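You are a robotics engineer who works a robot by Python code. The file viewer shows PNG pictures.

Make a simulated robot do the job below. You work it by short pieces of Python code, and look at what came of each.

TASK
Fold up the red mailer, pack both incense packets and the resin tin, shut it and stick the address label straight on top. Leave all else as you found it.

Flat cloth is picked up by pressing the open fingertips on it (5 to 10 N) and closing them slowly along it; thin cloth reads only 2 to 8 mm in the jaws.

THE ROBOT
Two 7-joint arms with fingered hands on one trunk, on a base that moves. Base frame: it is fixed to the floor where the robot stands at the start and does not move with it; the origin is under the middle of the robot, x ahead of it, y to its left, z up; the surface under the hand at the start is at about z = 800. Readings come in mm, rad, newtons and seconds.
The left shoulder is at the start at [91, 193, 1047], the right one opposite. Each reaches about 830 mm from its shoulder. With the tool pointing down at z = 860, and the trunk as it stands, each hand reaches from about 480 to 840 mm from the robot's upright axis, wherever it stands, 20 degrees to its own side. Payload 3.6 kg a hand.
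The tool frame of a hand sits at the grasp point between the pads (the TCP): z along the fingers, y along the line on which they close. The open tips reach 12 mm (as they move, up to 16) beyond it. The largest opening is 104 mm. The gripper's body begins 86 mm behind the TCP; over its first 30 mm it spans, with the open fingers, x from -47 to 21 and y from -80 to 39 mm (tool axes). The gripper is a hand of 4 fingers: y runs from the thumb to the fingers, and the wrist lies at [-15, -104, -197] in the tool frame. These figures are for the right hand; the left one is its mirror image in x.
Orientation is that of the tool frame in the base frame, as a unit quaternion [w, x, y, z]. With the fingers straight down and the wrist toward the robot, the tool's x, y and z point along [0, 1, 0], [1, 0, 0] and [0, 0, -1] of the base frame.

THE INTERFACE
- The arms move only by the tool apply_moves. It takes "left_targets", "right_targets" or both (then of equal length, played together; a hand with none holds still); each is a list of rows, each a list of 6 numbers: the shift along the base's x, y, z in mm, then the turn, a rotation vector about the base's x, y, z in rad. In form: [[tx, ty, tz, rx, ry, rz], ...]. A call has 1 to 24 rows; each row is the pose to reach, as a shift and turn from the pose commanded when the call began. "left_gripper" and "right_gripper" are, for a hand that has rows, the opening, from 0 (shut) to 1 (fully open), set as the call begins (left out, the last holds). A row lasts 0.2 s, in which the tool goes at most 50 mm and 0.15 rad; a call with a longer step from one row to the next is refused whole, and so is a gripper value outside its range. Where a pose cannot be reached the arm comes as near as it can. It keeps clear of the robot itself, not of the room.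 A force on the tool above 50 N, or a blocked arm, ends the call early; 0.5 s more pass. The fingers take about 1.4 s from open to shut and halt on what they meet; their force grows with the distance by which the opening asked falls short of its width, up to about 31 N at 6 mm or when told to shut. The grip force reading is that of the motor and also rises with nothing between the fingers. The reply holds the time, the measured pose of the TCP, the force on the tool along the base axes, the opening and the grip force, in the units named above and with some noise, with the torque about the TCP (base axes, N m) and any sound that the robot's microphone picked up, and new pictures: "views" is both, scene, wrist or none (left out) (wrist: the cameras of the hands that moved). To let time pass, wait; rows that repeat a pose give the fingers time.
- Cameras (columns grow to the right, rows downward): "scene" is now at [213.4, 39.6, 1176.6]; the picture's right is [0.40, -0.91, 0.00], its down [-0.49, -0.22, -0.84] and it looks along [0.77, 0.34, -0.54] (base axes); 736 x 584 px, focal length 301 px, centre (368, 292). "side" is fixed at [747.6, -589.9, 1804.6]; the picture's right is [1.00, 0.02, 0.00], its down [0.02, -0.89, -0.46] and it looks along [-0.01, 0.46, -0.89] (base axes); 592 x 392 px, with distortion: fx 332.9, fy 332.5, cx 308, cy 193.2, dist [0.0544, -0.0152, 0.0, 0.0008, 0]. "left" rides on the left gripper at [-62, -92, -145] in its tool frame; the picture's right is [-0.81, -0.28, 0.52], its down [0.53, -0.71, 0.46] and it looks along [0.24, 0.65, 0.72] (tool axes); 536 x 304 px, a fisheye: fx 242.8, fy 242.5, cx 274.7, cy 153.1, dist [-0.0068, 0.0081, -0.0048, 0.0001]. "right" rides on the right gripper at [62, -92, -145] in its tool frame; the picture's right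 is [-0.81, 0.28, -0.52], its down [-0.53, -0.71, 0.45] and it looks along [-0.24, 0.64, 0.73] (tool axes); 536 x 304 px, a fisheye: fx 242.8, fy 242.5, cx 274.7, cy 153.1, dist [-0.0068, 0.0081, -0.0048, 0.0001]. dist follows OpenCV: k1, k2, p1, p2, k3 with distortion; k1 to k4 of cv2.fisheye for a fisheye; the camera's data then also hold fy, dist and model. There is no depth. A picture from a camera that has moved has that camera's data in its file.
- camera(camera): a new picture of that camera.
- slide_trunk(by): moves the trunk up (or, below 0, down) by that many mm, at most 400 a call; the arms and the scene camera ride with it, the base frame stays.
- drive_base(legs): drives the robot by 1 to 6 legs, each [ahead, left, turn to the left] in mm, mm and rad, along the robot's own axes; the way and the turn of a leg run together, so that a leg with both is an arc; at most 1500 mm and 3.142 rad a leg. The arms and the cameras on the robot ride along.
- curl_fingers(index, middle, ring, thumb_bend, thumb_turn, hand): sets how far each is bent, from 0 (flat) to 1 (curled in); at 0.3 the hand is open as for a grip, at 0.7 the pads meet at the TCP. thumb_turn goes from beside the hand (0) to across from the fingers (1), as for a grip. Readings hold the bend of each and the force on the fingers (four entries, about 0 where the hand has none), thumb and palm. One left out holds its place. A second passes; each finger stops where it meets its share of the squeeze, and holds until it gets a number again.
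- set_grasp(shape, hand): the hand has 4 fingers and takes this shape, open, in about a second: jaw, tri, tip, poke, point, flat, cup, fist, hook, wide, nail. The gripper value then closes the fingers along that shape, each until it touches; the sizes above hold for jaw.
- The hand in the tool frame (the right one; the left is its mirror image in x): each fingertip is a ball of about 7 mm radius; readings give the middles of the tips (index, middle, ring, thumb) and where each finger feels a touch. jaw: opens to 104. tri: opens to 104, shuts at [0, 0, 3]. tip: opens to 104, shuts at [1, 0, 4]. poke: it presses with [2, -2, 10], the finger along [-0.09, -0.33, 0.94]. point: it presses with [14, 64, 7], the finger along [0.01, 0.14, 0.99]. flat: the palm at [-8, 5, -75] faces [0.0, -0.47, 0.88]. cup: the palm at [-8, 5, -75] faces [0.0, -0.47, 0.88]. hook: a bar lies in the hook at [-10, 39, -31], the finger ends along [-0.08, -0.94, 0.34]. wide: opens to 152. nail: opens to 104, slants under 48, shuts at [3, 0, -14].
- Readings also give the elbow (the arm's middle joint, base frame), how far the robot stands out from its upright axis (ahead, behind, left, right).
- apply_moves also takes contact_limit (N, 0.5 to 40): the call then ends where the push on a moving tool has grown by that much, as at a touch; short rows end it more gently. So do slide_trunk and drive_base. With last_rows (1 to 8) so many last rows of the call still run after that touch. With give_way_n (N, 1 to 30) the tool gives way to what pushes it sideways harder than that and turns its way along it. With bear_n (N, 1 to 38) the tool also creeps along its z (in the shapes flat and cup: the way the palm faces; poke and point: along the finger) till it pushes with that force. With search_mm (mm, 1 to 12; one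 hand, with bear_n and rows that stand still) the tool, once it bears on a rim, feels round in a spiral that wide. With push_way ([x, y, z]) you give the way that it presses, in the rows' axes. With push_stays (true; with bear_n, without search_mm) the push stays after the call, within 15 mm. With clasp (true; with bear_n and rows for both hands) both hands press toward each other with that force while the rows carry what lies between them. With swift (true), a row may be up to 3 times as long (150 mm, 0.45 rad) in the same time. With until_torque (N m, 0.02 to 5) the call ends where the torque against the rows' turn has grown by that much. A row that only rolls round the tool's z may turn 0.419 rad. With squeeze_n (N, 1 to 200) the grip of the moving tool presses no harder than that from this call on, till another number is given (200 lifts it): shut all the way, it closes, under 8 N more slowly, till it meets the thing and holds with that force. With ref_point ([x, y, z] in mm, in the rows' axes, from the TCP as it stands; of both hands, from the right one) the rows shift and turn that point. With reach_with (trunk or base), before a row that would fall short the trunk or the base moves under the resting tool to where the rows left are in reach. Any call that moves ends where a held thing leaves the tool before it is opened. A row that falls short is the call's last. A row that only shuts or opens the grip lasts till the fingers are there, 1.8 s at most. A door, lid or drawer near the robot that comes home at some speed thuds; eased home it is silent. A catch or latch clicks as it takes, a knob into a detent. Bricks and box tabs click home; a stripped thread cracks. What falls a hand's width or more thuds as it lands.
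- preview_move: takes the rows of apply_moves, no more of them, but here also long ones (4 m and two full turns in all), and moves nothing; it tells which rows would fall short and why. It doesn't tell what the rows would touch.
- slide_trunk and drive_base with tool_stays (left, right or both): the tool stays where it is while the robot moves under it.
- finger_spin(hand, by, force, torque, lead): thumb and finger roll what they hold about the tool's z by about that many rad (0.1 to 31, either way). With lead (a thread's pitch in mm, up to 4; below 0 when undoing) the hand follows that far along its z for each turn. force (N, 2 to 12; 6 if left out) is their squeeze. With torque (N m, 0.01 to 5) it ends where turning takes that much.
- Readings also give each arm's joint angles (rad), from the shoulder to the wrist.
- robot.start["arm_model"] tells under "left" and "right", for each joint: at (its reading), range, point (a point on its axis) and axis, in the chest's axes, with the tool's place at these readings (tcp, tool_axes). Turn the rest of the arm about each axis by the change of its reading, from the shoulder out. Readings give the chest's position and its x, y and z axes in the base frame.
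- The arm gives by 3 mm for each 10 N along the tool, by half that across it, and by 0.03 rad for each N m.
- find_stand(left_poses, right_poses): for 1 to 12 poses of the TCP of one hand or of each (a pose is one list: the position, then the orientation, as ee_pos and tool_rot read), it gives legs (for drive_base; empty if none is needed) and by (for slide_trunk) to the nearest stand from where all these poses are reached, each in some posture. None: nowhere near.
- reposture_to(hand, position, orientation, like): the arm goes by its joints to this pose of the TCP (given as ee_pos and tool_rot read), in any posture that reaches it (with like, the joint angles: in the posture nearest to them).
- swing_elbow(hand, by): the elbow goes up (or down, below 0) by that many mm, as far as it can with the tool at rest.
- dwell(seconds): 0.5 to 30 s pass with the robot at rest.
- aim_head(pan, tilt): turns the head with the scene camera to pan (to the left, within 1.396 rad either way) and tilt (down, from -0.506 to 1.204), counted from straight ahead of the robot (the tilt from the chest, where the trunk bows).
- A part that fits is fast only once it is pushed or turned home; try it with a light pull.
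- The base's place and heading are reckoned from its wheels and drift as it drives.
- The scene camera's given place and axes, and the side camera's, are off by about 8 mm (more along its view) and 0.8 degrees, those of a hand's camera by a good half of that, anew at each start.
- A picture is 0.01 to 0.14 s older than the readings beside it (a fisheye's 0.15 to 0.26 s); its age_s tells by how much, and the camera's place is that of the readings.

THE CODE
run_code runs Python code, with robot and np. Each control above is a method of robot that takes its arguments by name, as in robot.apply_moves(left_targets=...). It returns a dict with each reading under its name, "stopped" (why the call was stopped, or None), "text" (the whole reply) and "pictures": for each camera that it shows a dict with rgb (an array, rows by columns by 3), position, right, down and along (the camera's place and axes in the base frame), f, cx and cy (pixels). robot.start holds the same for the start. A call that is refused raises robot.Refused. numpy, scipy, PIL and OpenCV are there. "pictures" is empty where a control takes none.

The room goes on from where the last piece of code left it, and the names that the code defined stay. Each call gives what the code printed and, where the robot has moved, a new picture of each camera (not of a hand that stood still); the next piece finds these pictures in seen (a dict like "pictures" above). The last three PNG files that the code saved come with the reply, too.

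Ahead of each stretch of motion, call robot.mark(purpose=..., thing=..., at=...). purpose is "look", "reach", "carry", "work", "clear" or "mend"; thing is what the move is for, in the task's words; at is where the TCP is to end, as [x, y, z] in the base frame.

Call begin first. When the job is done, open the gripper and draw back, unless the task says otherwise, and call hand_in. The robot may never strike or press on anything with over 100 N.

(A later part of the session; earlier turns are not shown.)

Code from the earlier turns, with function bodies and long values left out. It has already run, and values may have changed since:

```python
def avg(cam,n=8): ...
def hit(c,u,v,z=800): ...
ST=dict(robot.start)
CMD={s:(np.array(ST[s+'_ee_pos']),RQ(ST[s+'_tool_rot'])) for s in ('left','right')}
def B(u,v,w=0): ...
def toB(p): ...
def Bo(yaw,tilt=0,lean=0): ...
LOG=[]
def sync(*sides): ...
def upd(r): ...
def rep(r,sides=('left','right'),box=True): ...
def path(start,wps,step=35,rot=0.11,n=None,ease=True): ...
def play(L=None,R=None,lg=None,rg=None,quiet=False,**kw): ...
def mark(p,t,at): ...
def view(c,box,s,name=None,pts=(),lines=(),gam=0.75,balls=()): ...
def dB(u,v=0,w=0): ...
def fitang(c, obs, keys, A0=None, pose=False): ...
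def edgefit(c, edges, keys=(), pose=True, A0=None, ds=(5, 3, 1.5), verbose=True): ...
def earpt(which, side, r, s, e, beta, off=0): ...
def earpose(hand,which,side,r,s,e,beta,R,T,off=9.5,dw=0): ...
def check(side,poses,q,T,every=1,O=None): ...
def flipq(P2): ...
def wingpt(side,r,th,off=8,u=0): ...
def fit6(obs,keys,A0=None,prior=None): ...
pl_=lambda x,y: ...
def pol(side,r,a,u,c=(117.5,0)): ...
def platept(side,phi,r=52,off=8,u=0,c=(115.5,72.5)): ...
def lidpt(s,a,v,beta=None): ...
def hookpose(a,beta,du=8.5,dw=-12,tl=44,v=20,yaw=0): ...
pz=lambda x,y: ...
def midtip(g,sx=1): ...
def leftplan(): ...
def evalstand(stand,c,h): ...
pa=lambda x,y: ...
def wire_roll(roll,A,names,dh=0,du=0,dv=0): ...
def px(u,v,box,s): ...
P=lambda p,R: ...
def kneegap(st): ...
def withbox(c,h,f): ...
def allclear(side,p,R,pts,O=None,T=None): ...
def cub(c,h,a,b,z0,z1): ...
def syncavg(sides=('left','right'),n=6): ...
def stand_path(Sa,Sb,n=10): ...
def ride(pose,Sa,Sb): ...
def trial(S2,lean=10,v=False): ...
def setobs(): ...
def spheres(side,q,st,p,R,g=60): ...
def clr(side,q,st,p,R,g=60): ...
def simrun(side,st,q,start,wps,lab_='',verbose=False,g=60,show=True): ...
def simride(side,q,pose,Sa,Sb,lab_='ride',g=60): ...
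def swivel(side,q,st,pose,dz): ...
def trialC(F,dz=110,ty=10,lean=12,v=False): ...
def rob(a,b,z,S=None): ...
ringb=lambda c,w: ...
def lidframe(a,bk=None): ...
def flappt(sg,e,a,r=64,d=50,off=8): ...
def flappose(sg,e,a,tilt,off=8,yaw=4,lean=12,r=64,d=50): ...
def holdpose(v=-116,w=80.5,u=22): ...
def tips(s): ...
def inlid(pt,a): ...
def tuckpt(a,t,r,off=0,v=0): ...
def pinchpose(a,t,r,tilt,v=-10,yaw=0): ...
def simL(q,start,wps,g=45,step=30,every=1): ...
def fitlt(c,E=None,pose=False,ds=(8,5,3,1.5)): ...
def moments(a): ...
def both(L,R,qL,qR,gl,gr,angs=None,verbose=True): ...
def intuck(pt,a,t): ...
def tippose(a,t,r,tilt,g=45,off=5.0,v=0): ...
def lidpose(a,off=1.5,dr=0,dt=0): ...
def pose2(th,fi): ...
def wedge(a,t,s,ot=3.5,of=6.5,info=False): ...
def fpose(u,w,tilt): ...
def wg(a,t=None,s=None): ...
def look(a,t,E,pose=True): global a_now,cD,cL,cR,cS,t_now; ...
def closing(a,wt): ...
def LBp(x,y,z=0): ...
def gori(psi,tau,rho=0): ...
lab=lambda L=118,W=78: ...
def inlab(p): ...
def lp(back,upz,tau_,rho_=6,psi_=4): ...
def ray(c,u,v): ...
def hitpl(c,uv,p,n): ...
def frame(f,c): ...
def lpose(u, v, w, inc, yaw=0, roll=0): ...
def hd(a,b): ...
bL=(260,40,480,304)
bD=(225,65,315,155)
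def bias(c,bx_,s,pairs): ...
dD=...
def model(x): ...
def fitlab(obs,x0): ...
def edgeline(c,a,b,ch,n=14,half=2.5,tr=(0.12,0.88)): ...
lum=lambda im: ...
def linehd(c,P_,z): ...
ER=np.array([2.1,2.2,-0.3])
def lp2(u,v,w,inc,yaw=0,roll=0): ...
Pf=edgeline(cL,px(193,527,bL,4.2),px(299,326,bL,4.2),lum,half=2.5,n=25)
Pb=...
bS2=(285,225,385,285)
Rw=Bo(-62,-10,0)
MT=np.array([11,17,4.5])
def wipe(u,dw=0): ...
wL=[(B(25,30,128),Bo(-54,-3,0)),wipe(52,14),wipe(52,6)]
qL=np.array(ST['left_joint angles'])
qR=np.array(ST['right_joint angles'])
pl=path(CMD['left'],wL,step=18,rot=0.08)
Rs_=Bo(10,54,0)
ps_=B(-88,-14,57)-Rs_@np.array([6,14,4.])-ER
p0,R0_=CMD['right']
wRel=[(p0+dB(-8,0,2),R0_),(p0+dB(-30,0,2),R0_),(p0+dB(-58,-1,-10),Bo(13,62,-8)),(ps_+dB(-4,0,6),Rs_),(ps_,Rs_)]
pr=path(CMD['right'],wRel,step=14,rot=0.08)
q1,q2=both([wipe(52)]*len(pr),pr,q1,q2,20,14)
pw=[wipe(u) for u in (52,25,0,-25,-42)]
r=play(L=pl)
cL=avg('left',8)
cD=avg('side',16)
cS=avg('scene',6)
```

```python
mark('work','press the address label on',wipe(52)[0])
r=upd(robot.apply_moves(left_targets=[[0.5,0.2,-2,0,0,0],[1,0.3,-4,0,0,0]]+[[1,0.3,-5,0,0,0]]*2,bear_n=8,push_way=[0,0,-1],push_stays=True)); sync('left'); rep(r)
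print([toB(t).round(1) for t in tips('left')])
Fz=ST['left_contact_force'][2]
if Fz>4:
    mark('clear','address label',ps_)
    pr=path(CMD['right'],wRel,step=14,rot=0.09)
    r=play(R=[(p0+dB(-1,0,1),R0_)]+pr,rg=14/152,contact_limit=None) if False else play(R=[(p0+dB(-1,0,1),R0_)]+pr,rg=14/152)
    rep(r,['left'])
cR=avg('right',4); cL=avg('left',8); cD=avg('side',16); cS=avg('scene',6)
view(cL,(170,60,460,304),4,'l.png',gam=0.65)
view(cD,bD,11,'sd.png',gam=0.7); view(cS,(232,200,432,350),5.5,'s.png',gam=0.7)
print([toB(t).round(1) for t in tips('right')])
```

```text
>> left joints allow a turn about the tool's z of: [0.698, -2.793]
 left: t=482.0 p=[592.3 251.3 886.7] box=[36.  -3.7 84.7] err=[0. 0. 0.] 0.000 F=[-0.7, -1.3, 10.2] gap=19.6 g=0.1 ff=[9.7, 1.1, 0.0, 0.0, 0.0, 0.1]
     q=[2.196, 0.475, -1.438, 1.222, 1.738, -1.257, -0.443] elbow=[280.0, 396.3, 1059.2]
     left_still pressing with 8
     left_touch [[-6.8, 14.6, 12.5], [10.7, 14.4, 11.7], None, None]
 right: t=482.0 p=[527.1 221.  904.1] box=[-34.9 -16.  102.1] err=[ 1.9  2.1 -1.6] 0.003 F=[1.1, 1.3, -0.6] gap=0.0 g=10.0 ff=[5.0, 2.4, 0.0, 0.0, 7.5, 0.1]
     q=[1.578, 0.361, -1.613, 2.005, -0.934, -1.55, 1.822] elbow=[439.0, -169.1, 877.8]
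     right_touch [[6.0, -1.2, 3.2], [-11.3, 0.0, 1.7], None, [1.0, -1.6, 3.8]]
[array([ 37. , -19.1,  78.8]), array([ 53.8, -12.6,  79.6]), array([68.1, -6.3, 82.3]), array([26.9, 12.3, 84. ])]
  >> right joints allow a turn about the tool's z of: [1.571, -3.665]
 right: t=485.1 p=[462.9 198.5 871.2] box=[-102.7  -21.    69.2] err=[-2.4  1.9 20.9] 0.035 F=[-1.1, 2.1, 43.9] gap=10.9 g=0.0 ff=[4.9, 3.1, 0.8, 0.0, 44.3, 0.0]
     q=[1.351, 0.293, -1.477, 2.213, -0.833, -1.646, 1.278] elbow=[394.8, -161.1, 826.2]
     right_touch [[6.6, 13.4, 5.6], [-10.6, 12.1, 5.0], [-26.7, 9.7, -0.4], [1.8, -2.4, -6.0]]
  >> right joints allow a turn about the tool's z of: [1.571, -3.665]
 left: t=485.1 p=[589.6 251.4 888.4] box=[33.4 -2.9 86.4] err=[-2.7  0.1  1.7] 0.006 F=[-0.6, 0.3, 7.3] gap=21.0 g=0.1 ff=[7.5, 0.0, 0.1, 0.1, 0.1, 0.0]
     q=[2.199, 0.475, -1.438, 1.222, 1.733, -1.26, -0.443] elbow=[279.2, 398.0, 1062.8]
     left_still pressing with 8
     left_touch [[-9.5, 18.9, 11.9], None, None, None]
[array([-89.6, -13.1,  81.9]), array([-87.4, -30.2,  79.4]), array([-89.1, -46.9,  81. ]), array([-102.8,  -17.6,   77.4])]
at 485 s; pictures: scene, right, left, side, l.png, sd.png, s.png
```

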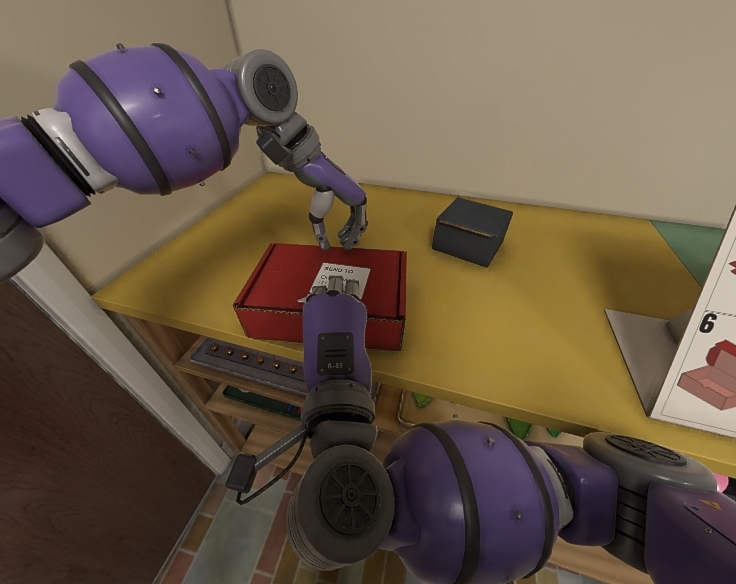

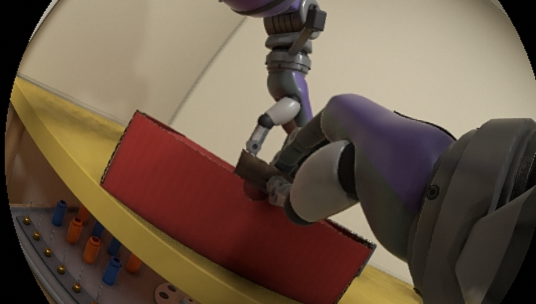

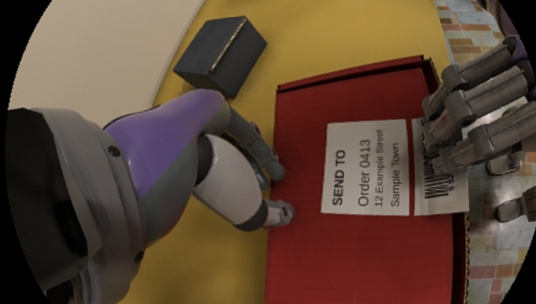

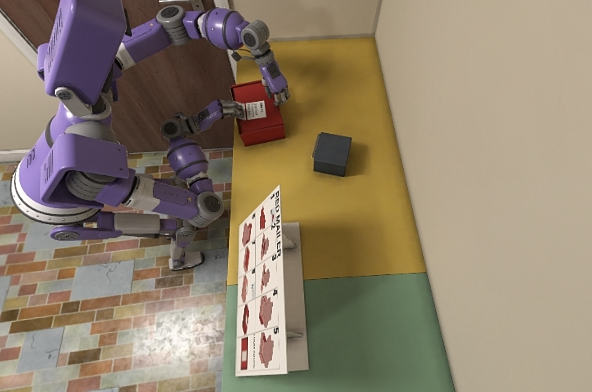

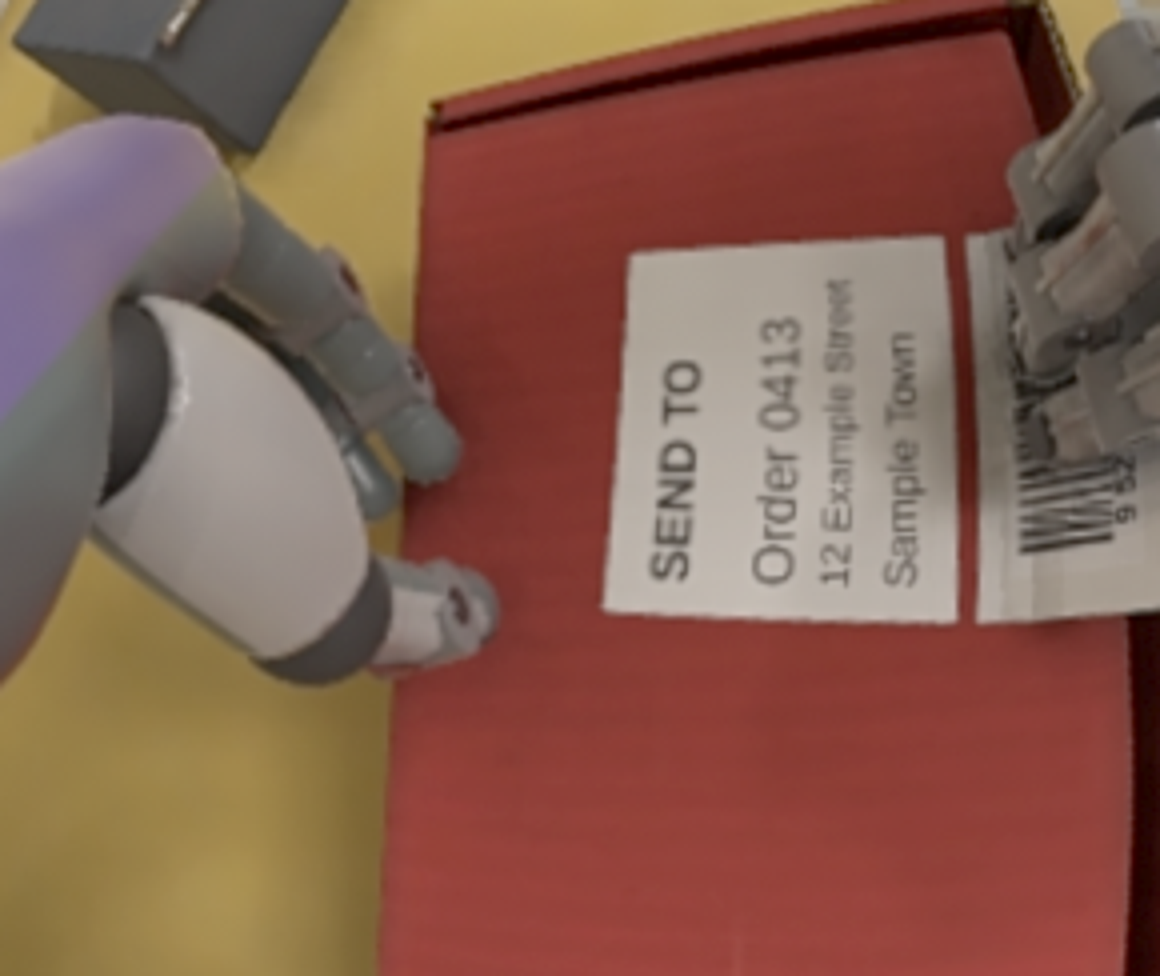

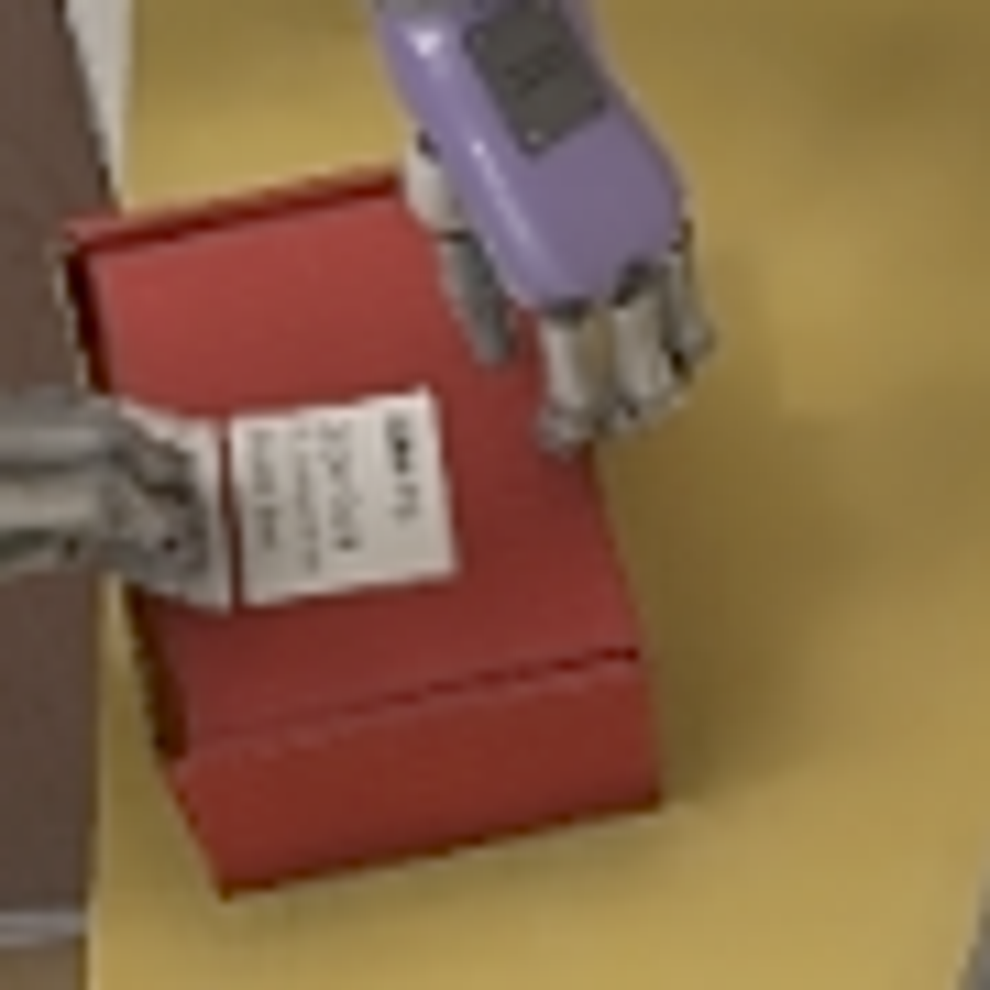

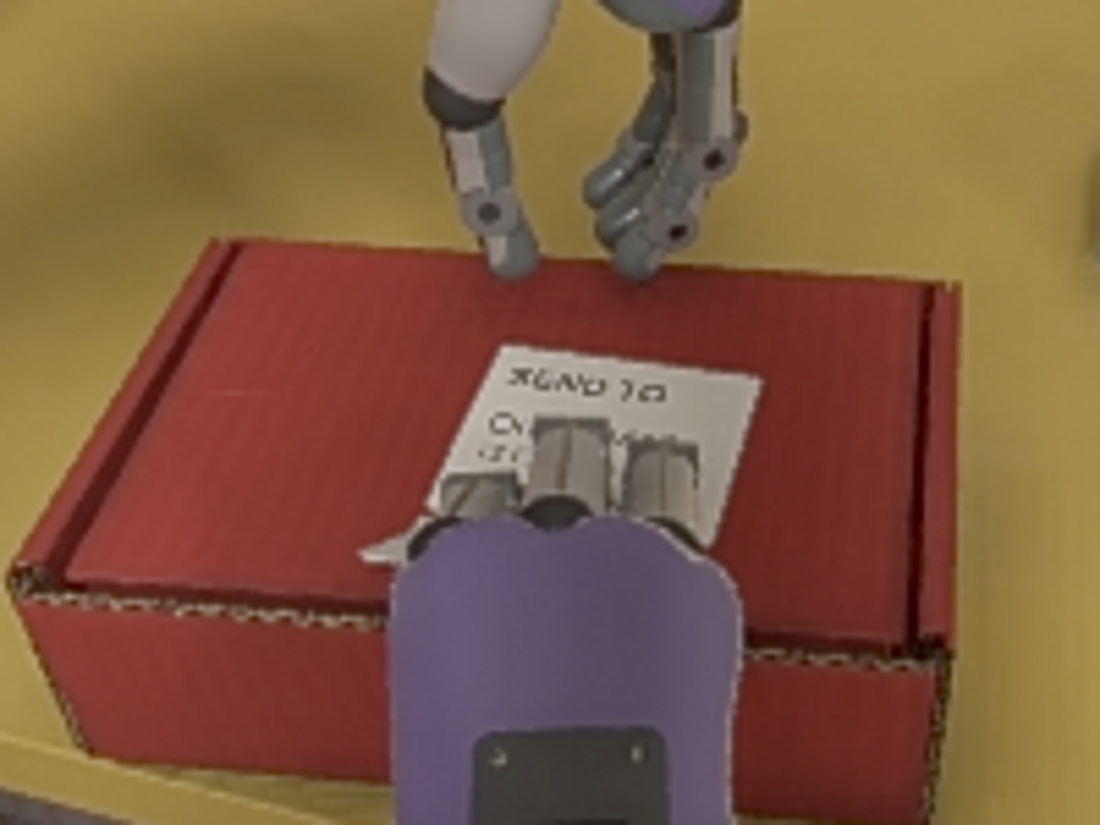

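```python
print(LOG[-1])
cR=avg('right',10); cL=avg('left',12)
view(cL,(310,90,520,250),5.6,'l.png',gam=0.55,balls=tips('right'))
view(cR,(210,120,330,230),9,'r.png',gam=0.5,balls=tips('right'))
view(cD,(215,85,275,130),18,'sd.png',gam=0.7)
```

```text
time: 485.1
left_ee_pos: [589.6, 251.4, 888.4]
left_tool_rot: [-0.075, 0.927, 0.367, -0.026]
left_contact_force: [-0.6, 0.3, 7.3]
left_still pressing with: 8
left_wrist_torque: [-0.13, -0.03, 0.01]
left_finger_gap: 21.0
left_gripper_force: 0.1
left_shape: wide
left_bend: [0.61, 0.62, 0.62, 0.62, 1.0]
left_finger forces: [7.5, 0.0, 0.1, 0.1, 0.1, 0.0]
left_fingertips: [[-6.1, 18.5, 4.6], [12.0, 18.5, 4.3], [27.1, 17.6, -0.2], [-0.5, -18.1, 3.5]]
left_touch: [[-9.5, 18.9, 11.9], -, -, -]
left_joint angles: [2.199, 0.475, -1.438, 1.222, 1.733, -1.26, -0.443]
left_elbow: [279.2, 398.0, 1062.8]
right_ee_pos: [462.9, 198.5, 871.2]
right_tool_rot: [0.242, 0.476, 0.745, 0.399]
right_contact_force: [-1.1, 2.1, 43.9]
right_wrist_torque: [-0.04, 0.23, -0.02]
right_finger_gap: 10.9
right_gripper_force: 0.0
right_shape: wide
right_bend: [0.6, 0.62, 0.64, 0.78, 1.0]
right_finger forces: [4.9, 3.1, 0.8, 0.0, 44.3, 0.0]
right_fingertips: [[5.6, 18.5, 4.7], [-11.6, 16.2, 5.2], [-27.7, 15.1, 0.3], [3.5, 7.0, -4.1]]
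right_touch: [[6.6, 13.4, 5.6], [-10.6, 12.1, 5.0], [-26.7, 9.7, -0.4], [1.8, -2.4, -6.0]]
right_joint angles: [1.351, 0.293, -1.477, 2.213, -0.833, -1.646, 1.278]
right_elbow: [394.8, -161.1, 826.2]
right joints allow a turn about the tool's z of: [1.571, -3.665]
trunk travel left (down, up): [-281.0, 255.0]
robot x, y, heading: [29.1, -22.9, 0.348]
stands out: [682.0, 289.0, 380.0, 318.0]
chest position: [95.2, -0.0, 1062.8]
chest axes: [[0.7691, 0.2812, -0.5739], [-0.3434, 0.9392, 0.0], [0.539, 0.197, 0.8189]]
head pan, tilt: [0.03, 0.75]
at 485 s; pictures: l.png, r.png, sd.png
```

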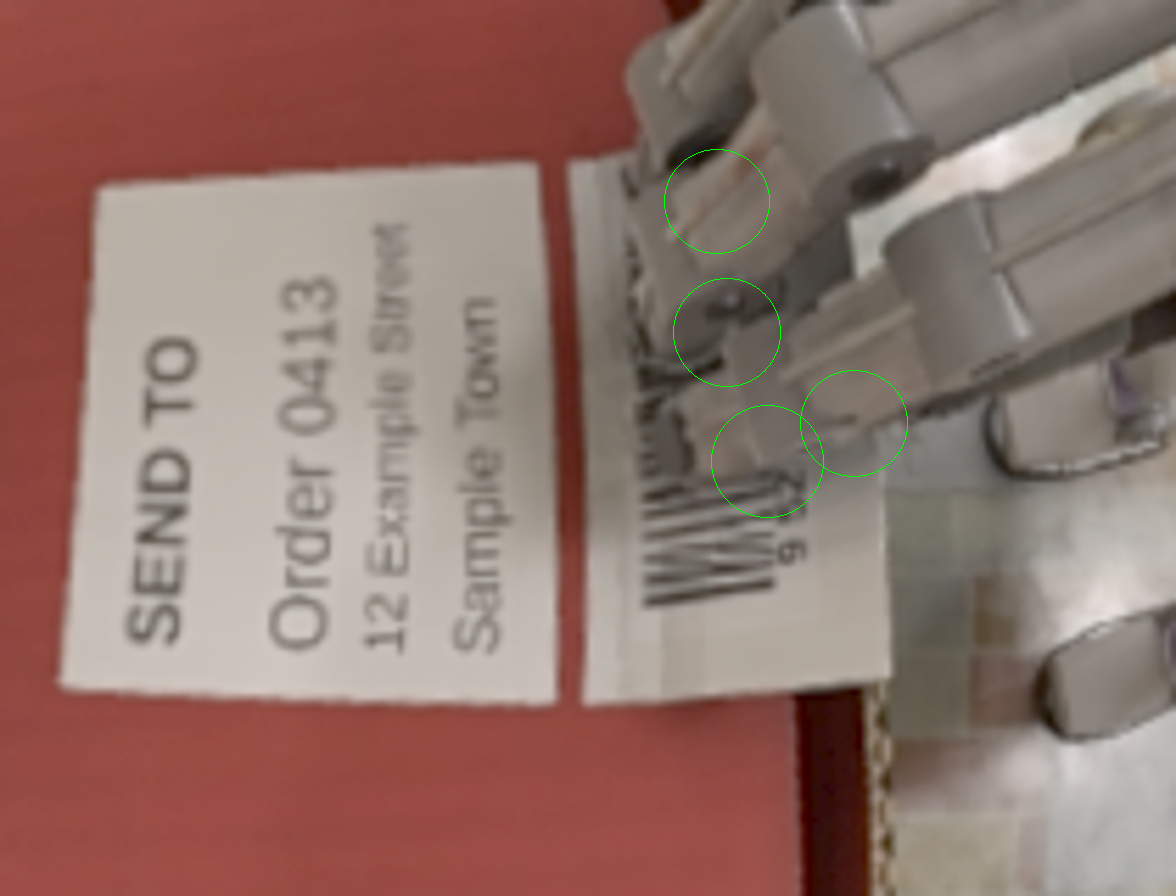

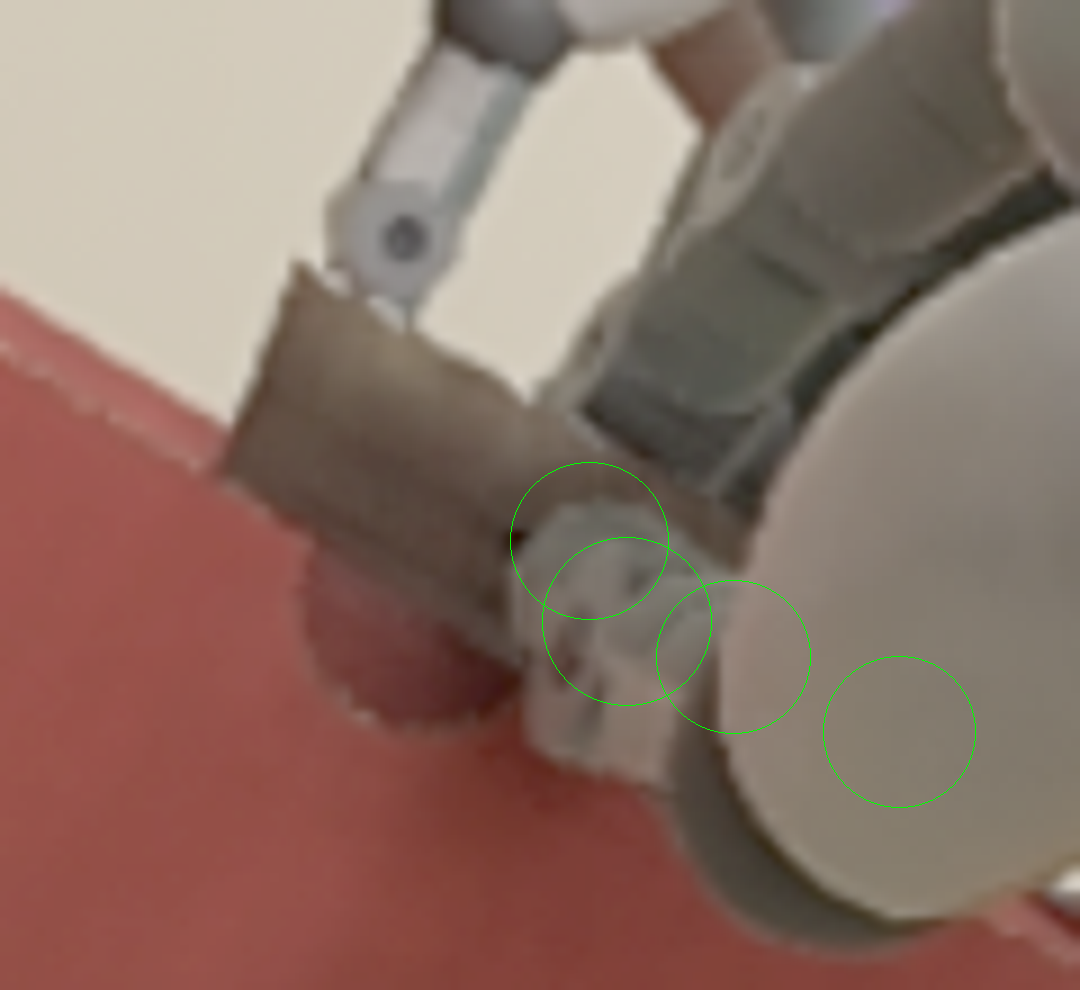

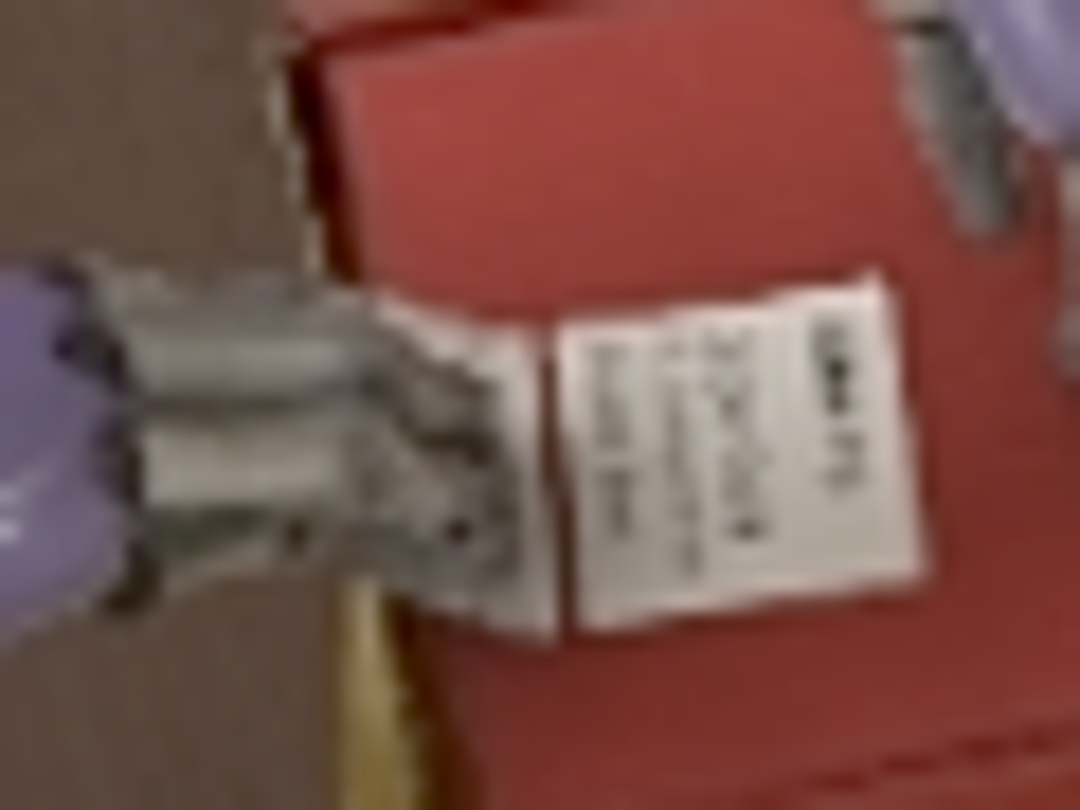

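```python
p0,R0_=CMD['right']
rows=[(p0+dB(u_,0,w_),R0_) for u_,w_ in ((0.5,7),(1.5,15),(2.5,23),(3.5,31),(4.5,38),(5,43),(5.5,47))]
mark('mend','take the thumb off the front wall',rows[-1][0])
r=play(R=rows); rep(r,['left'])
print(ST['right_fingertips'],[toB(t).round(1) for t in tips('right')])
cR=avg('right',10); cL=avg('left',10); cD=avg('side',12); cS=avg('scene',8)
view(cL,(260,40,520,304),4.2,'l.png',gam=0.55,balls=tips('right'))
view(cR,(180,120,330,250),7.5,'r.png',gam=0.5,balls=tips('right'))
view(cS,(222,200,432,360),5.4,'s.png',gam=0.6)
```

```text
>> right joints allow a turn about the tool's z of: [1.396, -4.363]
 right: t=487.0 p=[471.  202.2 901.3] box=[-93.9 -19.5  99.3] err=[0.3 4.2 4. ] 0.011 F=[4.5, 7.5, 9.8] gap=16.2 g=0.1 ff=[0.1, 0.1, 0.0, 0.1, 11.9, 0.1]
     q=[1.405, 0.265, -1.408, 2.25, -0.733, -1.677, 1.189] elbow=[406.5, -149.5, 837.6]
     right_touch [None, None, None, [1.7, -30.3, 2.9]]
  >> right joints allow a turn about the tool's z of: [1.396, -4.363]
 left: t=487.0 p=[591.1 251.  889.7] box=[34.7 -3.7 87.7] err=[-1.2 -0.3  3. ] 0.003 F=[-1.0, -2.4, 8.4] gap=20.0 g=0.1 ff=[8.5, 0.1, 0.0, 0.0, 0.0, 0.0]
     q=[2.201, 0.475, -1.436, 1.225, 1.738, -1.262, -0.442] elbow=[279.2, 398.0, 1062.8]
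     left_still pressing with 8
     left_touch [[-7.4, 18.5, 12.6], None, None, None]
[[5.5, 13.4, 4.4], [-11.4, 14.5, 3.9], [-28.0, 13.8, -0.2], [0.7, -23.5, 4.6]] [array([-83.7, -12.1, 107.7]), array([-80.5, -28.7, 108.8]), array([-81.2, -45.7, 110.5]), array([-103.8,  -20.4,   77.5])]
at 487 s; pictures: scene, right, side, l.png, r.png, s.png
```

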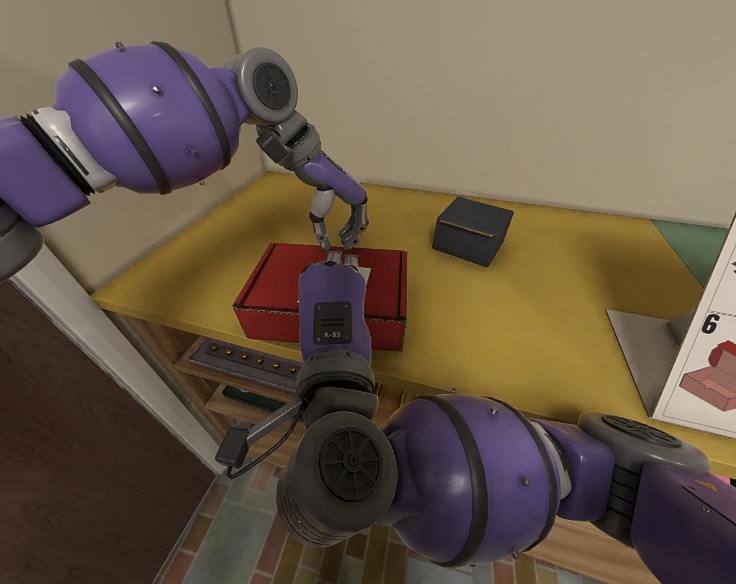

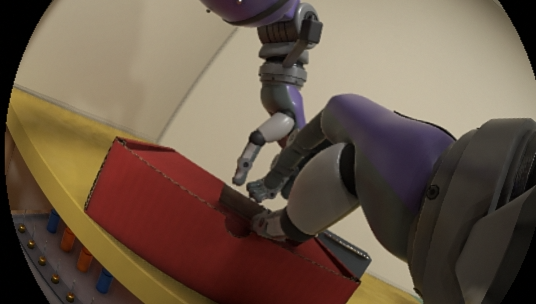

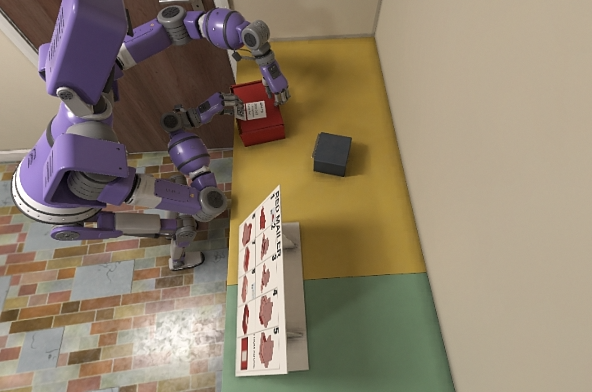

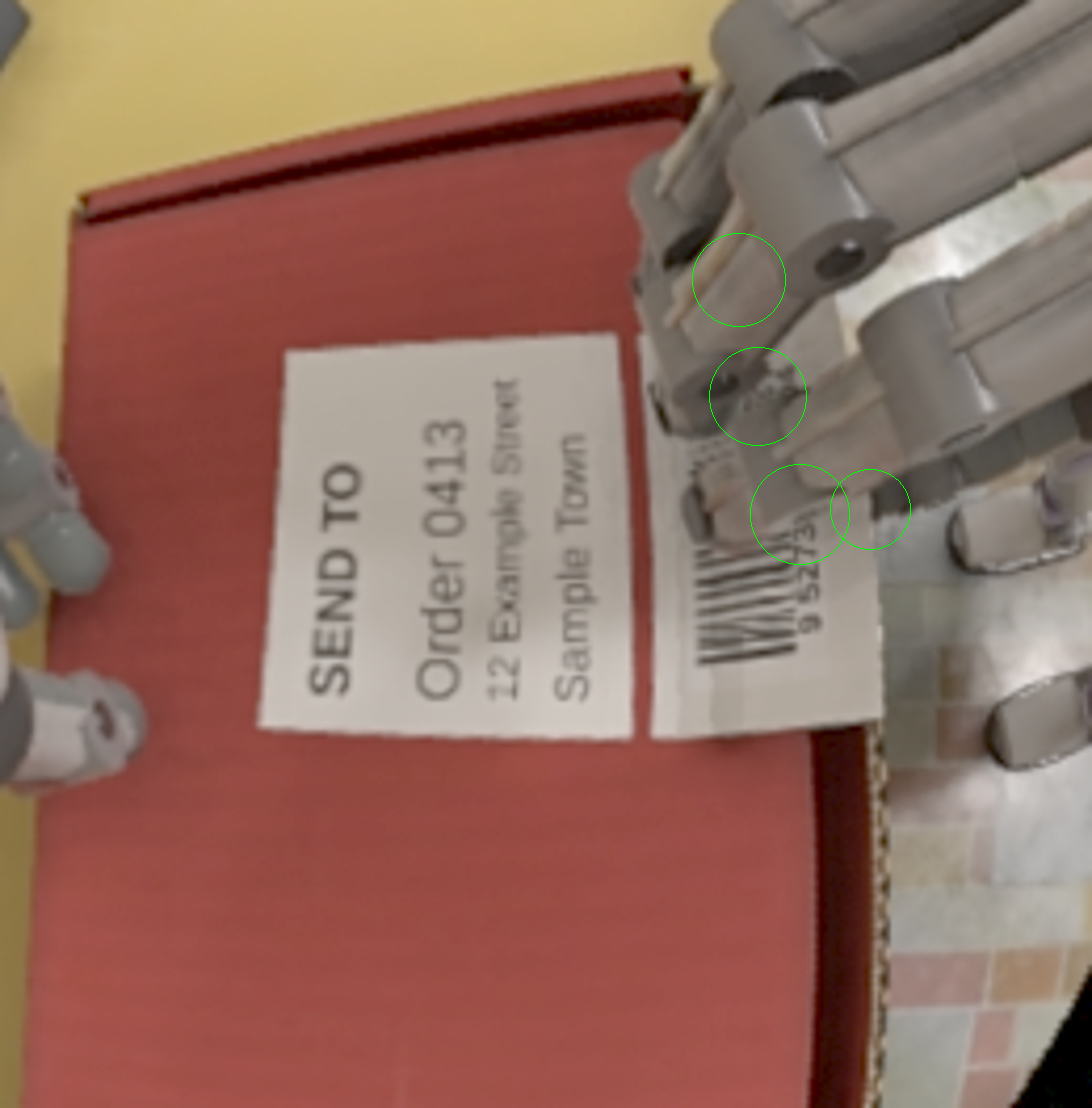

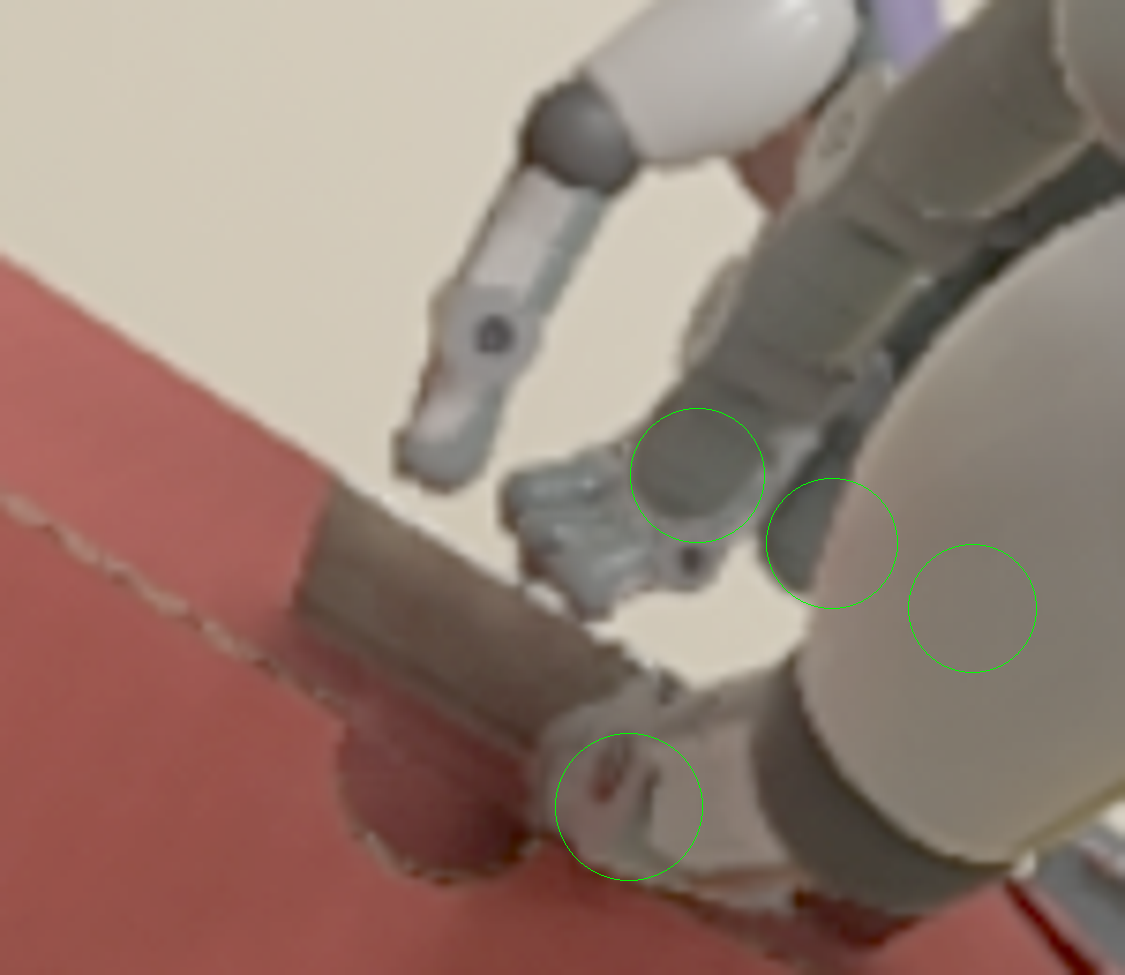

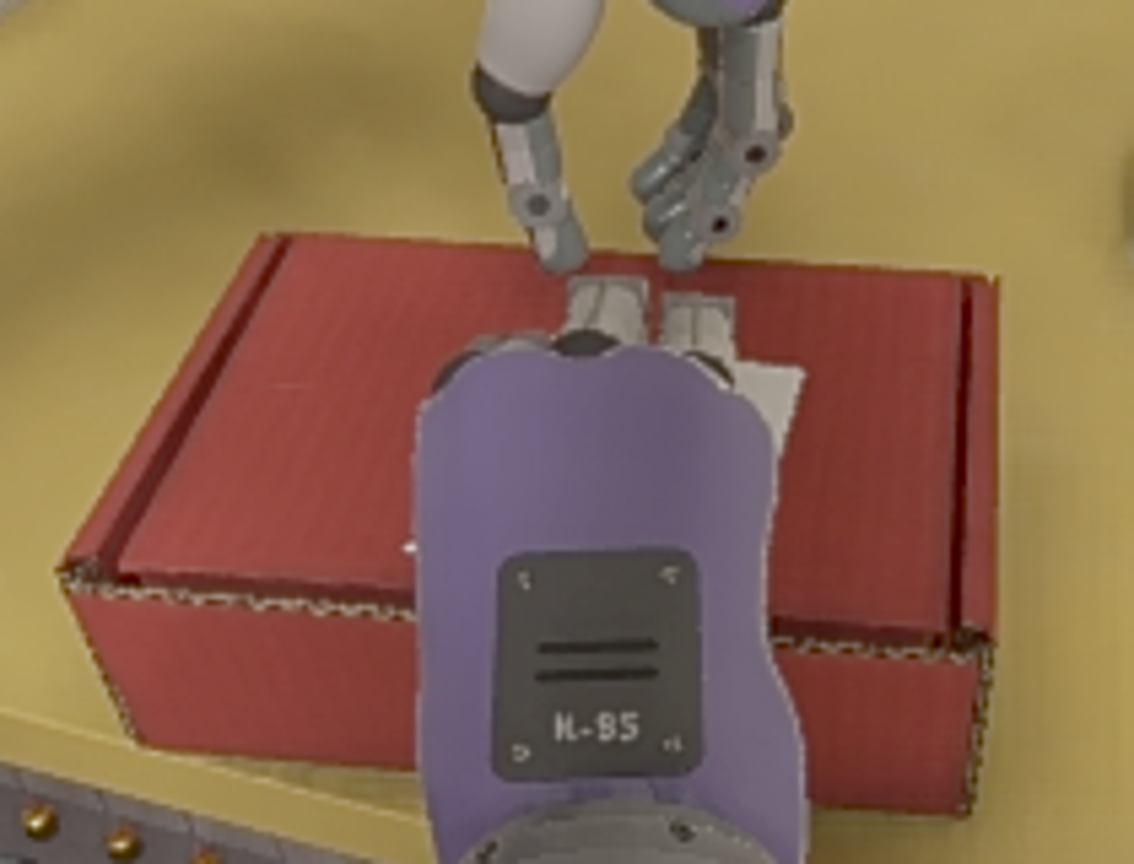

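```python
print(ST['right_bend'])
p0,R0_=CMD['right']
rows=[(p0+dB(u_,v_,w_),R0_) for u_,v_,w_ in ((1,0.5,4),(2,1,8),(3,1.5,12),(4,2,15),(4,2,15),(4,2,15))]
r=play(R=rows); rep(r,['left'])
print(ST['right_bend'],ST['right_fingertips'],[toB(t).round(1) for t in tips('right')])
cR=avg('right',10); cL=avg('left',10); cD=avg('side',12); cS=avg('scene',8)
view(cL,(260,40,520,304),4.2,'l.png',gam=0.55,balls=tips('right'))
view(cR,(180,130,330,270),7.5,'r.png',gam=0.5,balls=tips('right'))
view(cD,(215,75,295,150),13,'sd.png',gam=0.7)
```

```text
[0.65, 0.65, 0.65, 0.63, 1.0]
  >> right joints allow a turn about the tool's z of: [1.396, -4.538]
 right: t=488.7 p=[475.1 203.1 912.9] box=[-89.7 -19.7 110.9] err=[1.1 2.1 0.6] 0.002 F=[0.1, -2.5, -0.1] gap=15.2 g=0.0 ff=[0.0, 0.0, 0.0, 0.0, 0.2, 0.1]
     q=[1.438, 0.258, -1.389, 2.262, -0.688, -1.7, 1.162] elbow=[411.7, -141.7, 849.8]
     right_mean force [0.51, -1.89, 0.15]
     right_touch [None, None, None, [-2.8, -7.3, 4.0]]
  >> right joints allow a turn about the tool's z of: [1.396, -4.538]
 left: t=488.7 p=[592.3 250.9 887.1] box=[35.9 -4.1 85.1] err=[ 0.  -0.4  0.4] 0.004 F=[-0.1, -1.0, 7.5] gap=20.7 g=0.1 ff=[7.5, 0.1, 0.0, 0.0, 0.0, 0.0]
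     q=[2.201, 0.475, -1.436, 1.223, 1.735, -1.262, -0.442] elbow=[278.2, 398.7, 1061.1]
     left_mean force [-0.34, -1.03, 7.18]
     left_still pressing with 8
     left_touch [[-7.6, 17.1, 12.2], None, None, None]
[0.65, 0.65, 0.65, 0.64, 1.0] [[5.5, 13.4, 4.4], [-11.4, 14.5, 3.9], [-28.0, 13.8, -0.2], [-2.4, -14.3, 1.3]] [array([-79.4, -12.3, 119.2]), array([-76.2, -28.9, 120.4]), array([-77. , -45.9, 122.2]), array([-96.5, -23.4,  98.6])]
at 489 s; pictures: scene, right, side, l.png, r.png, sd.png
```

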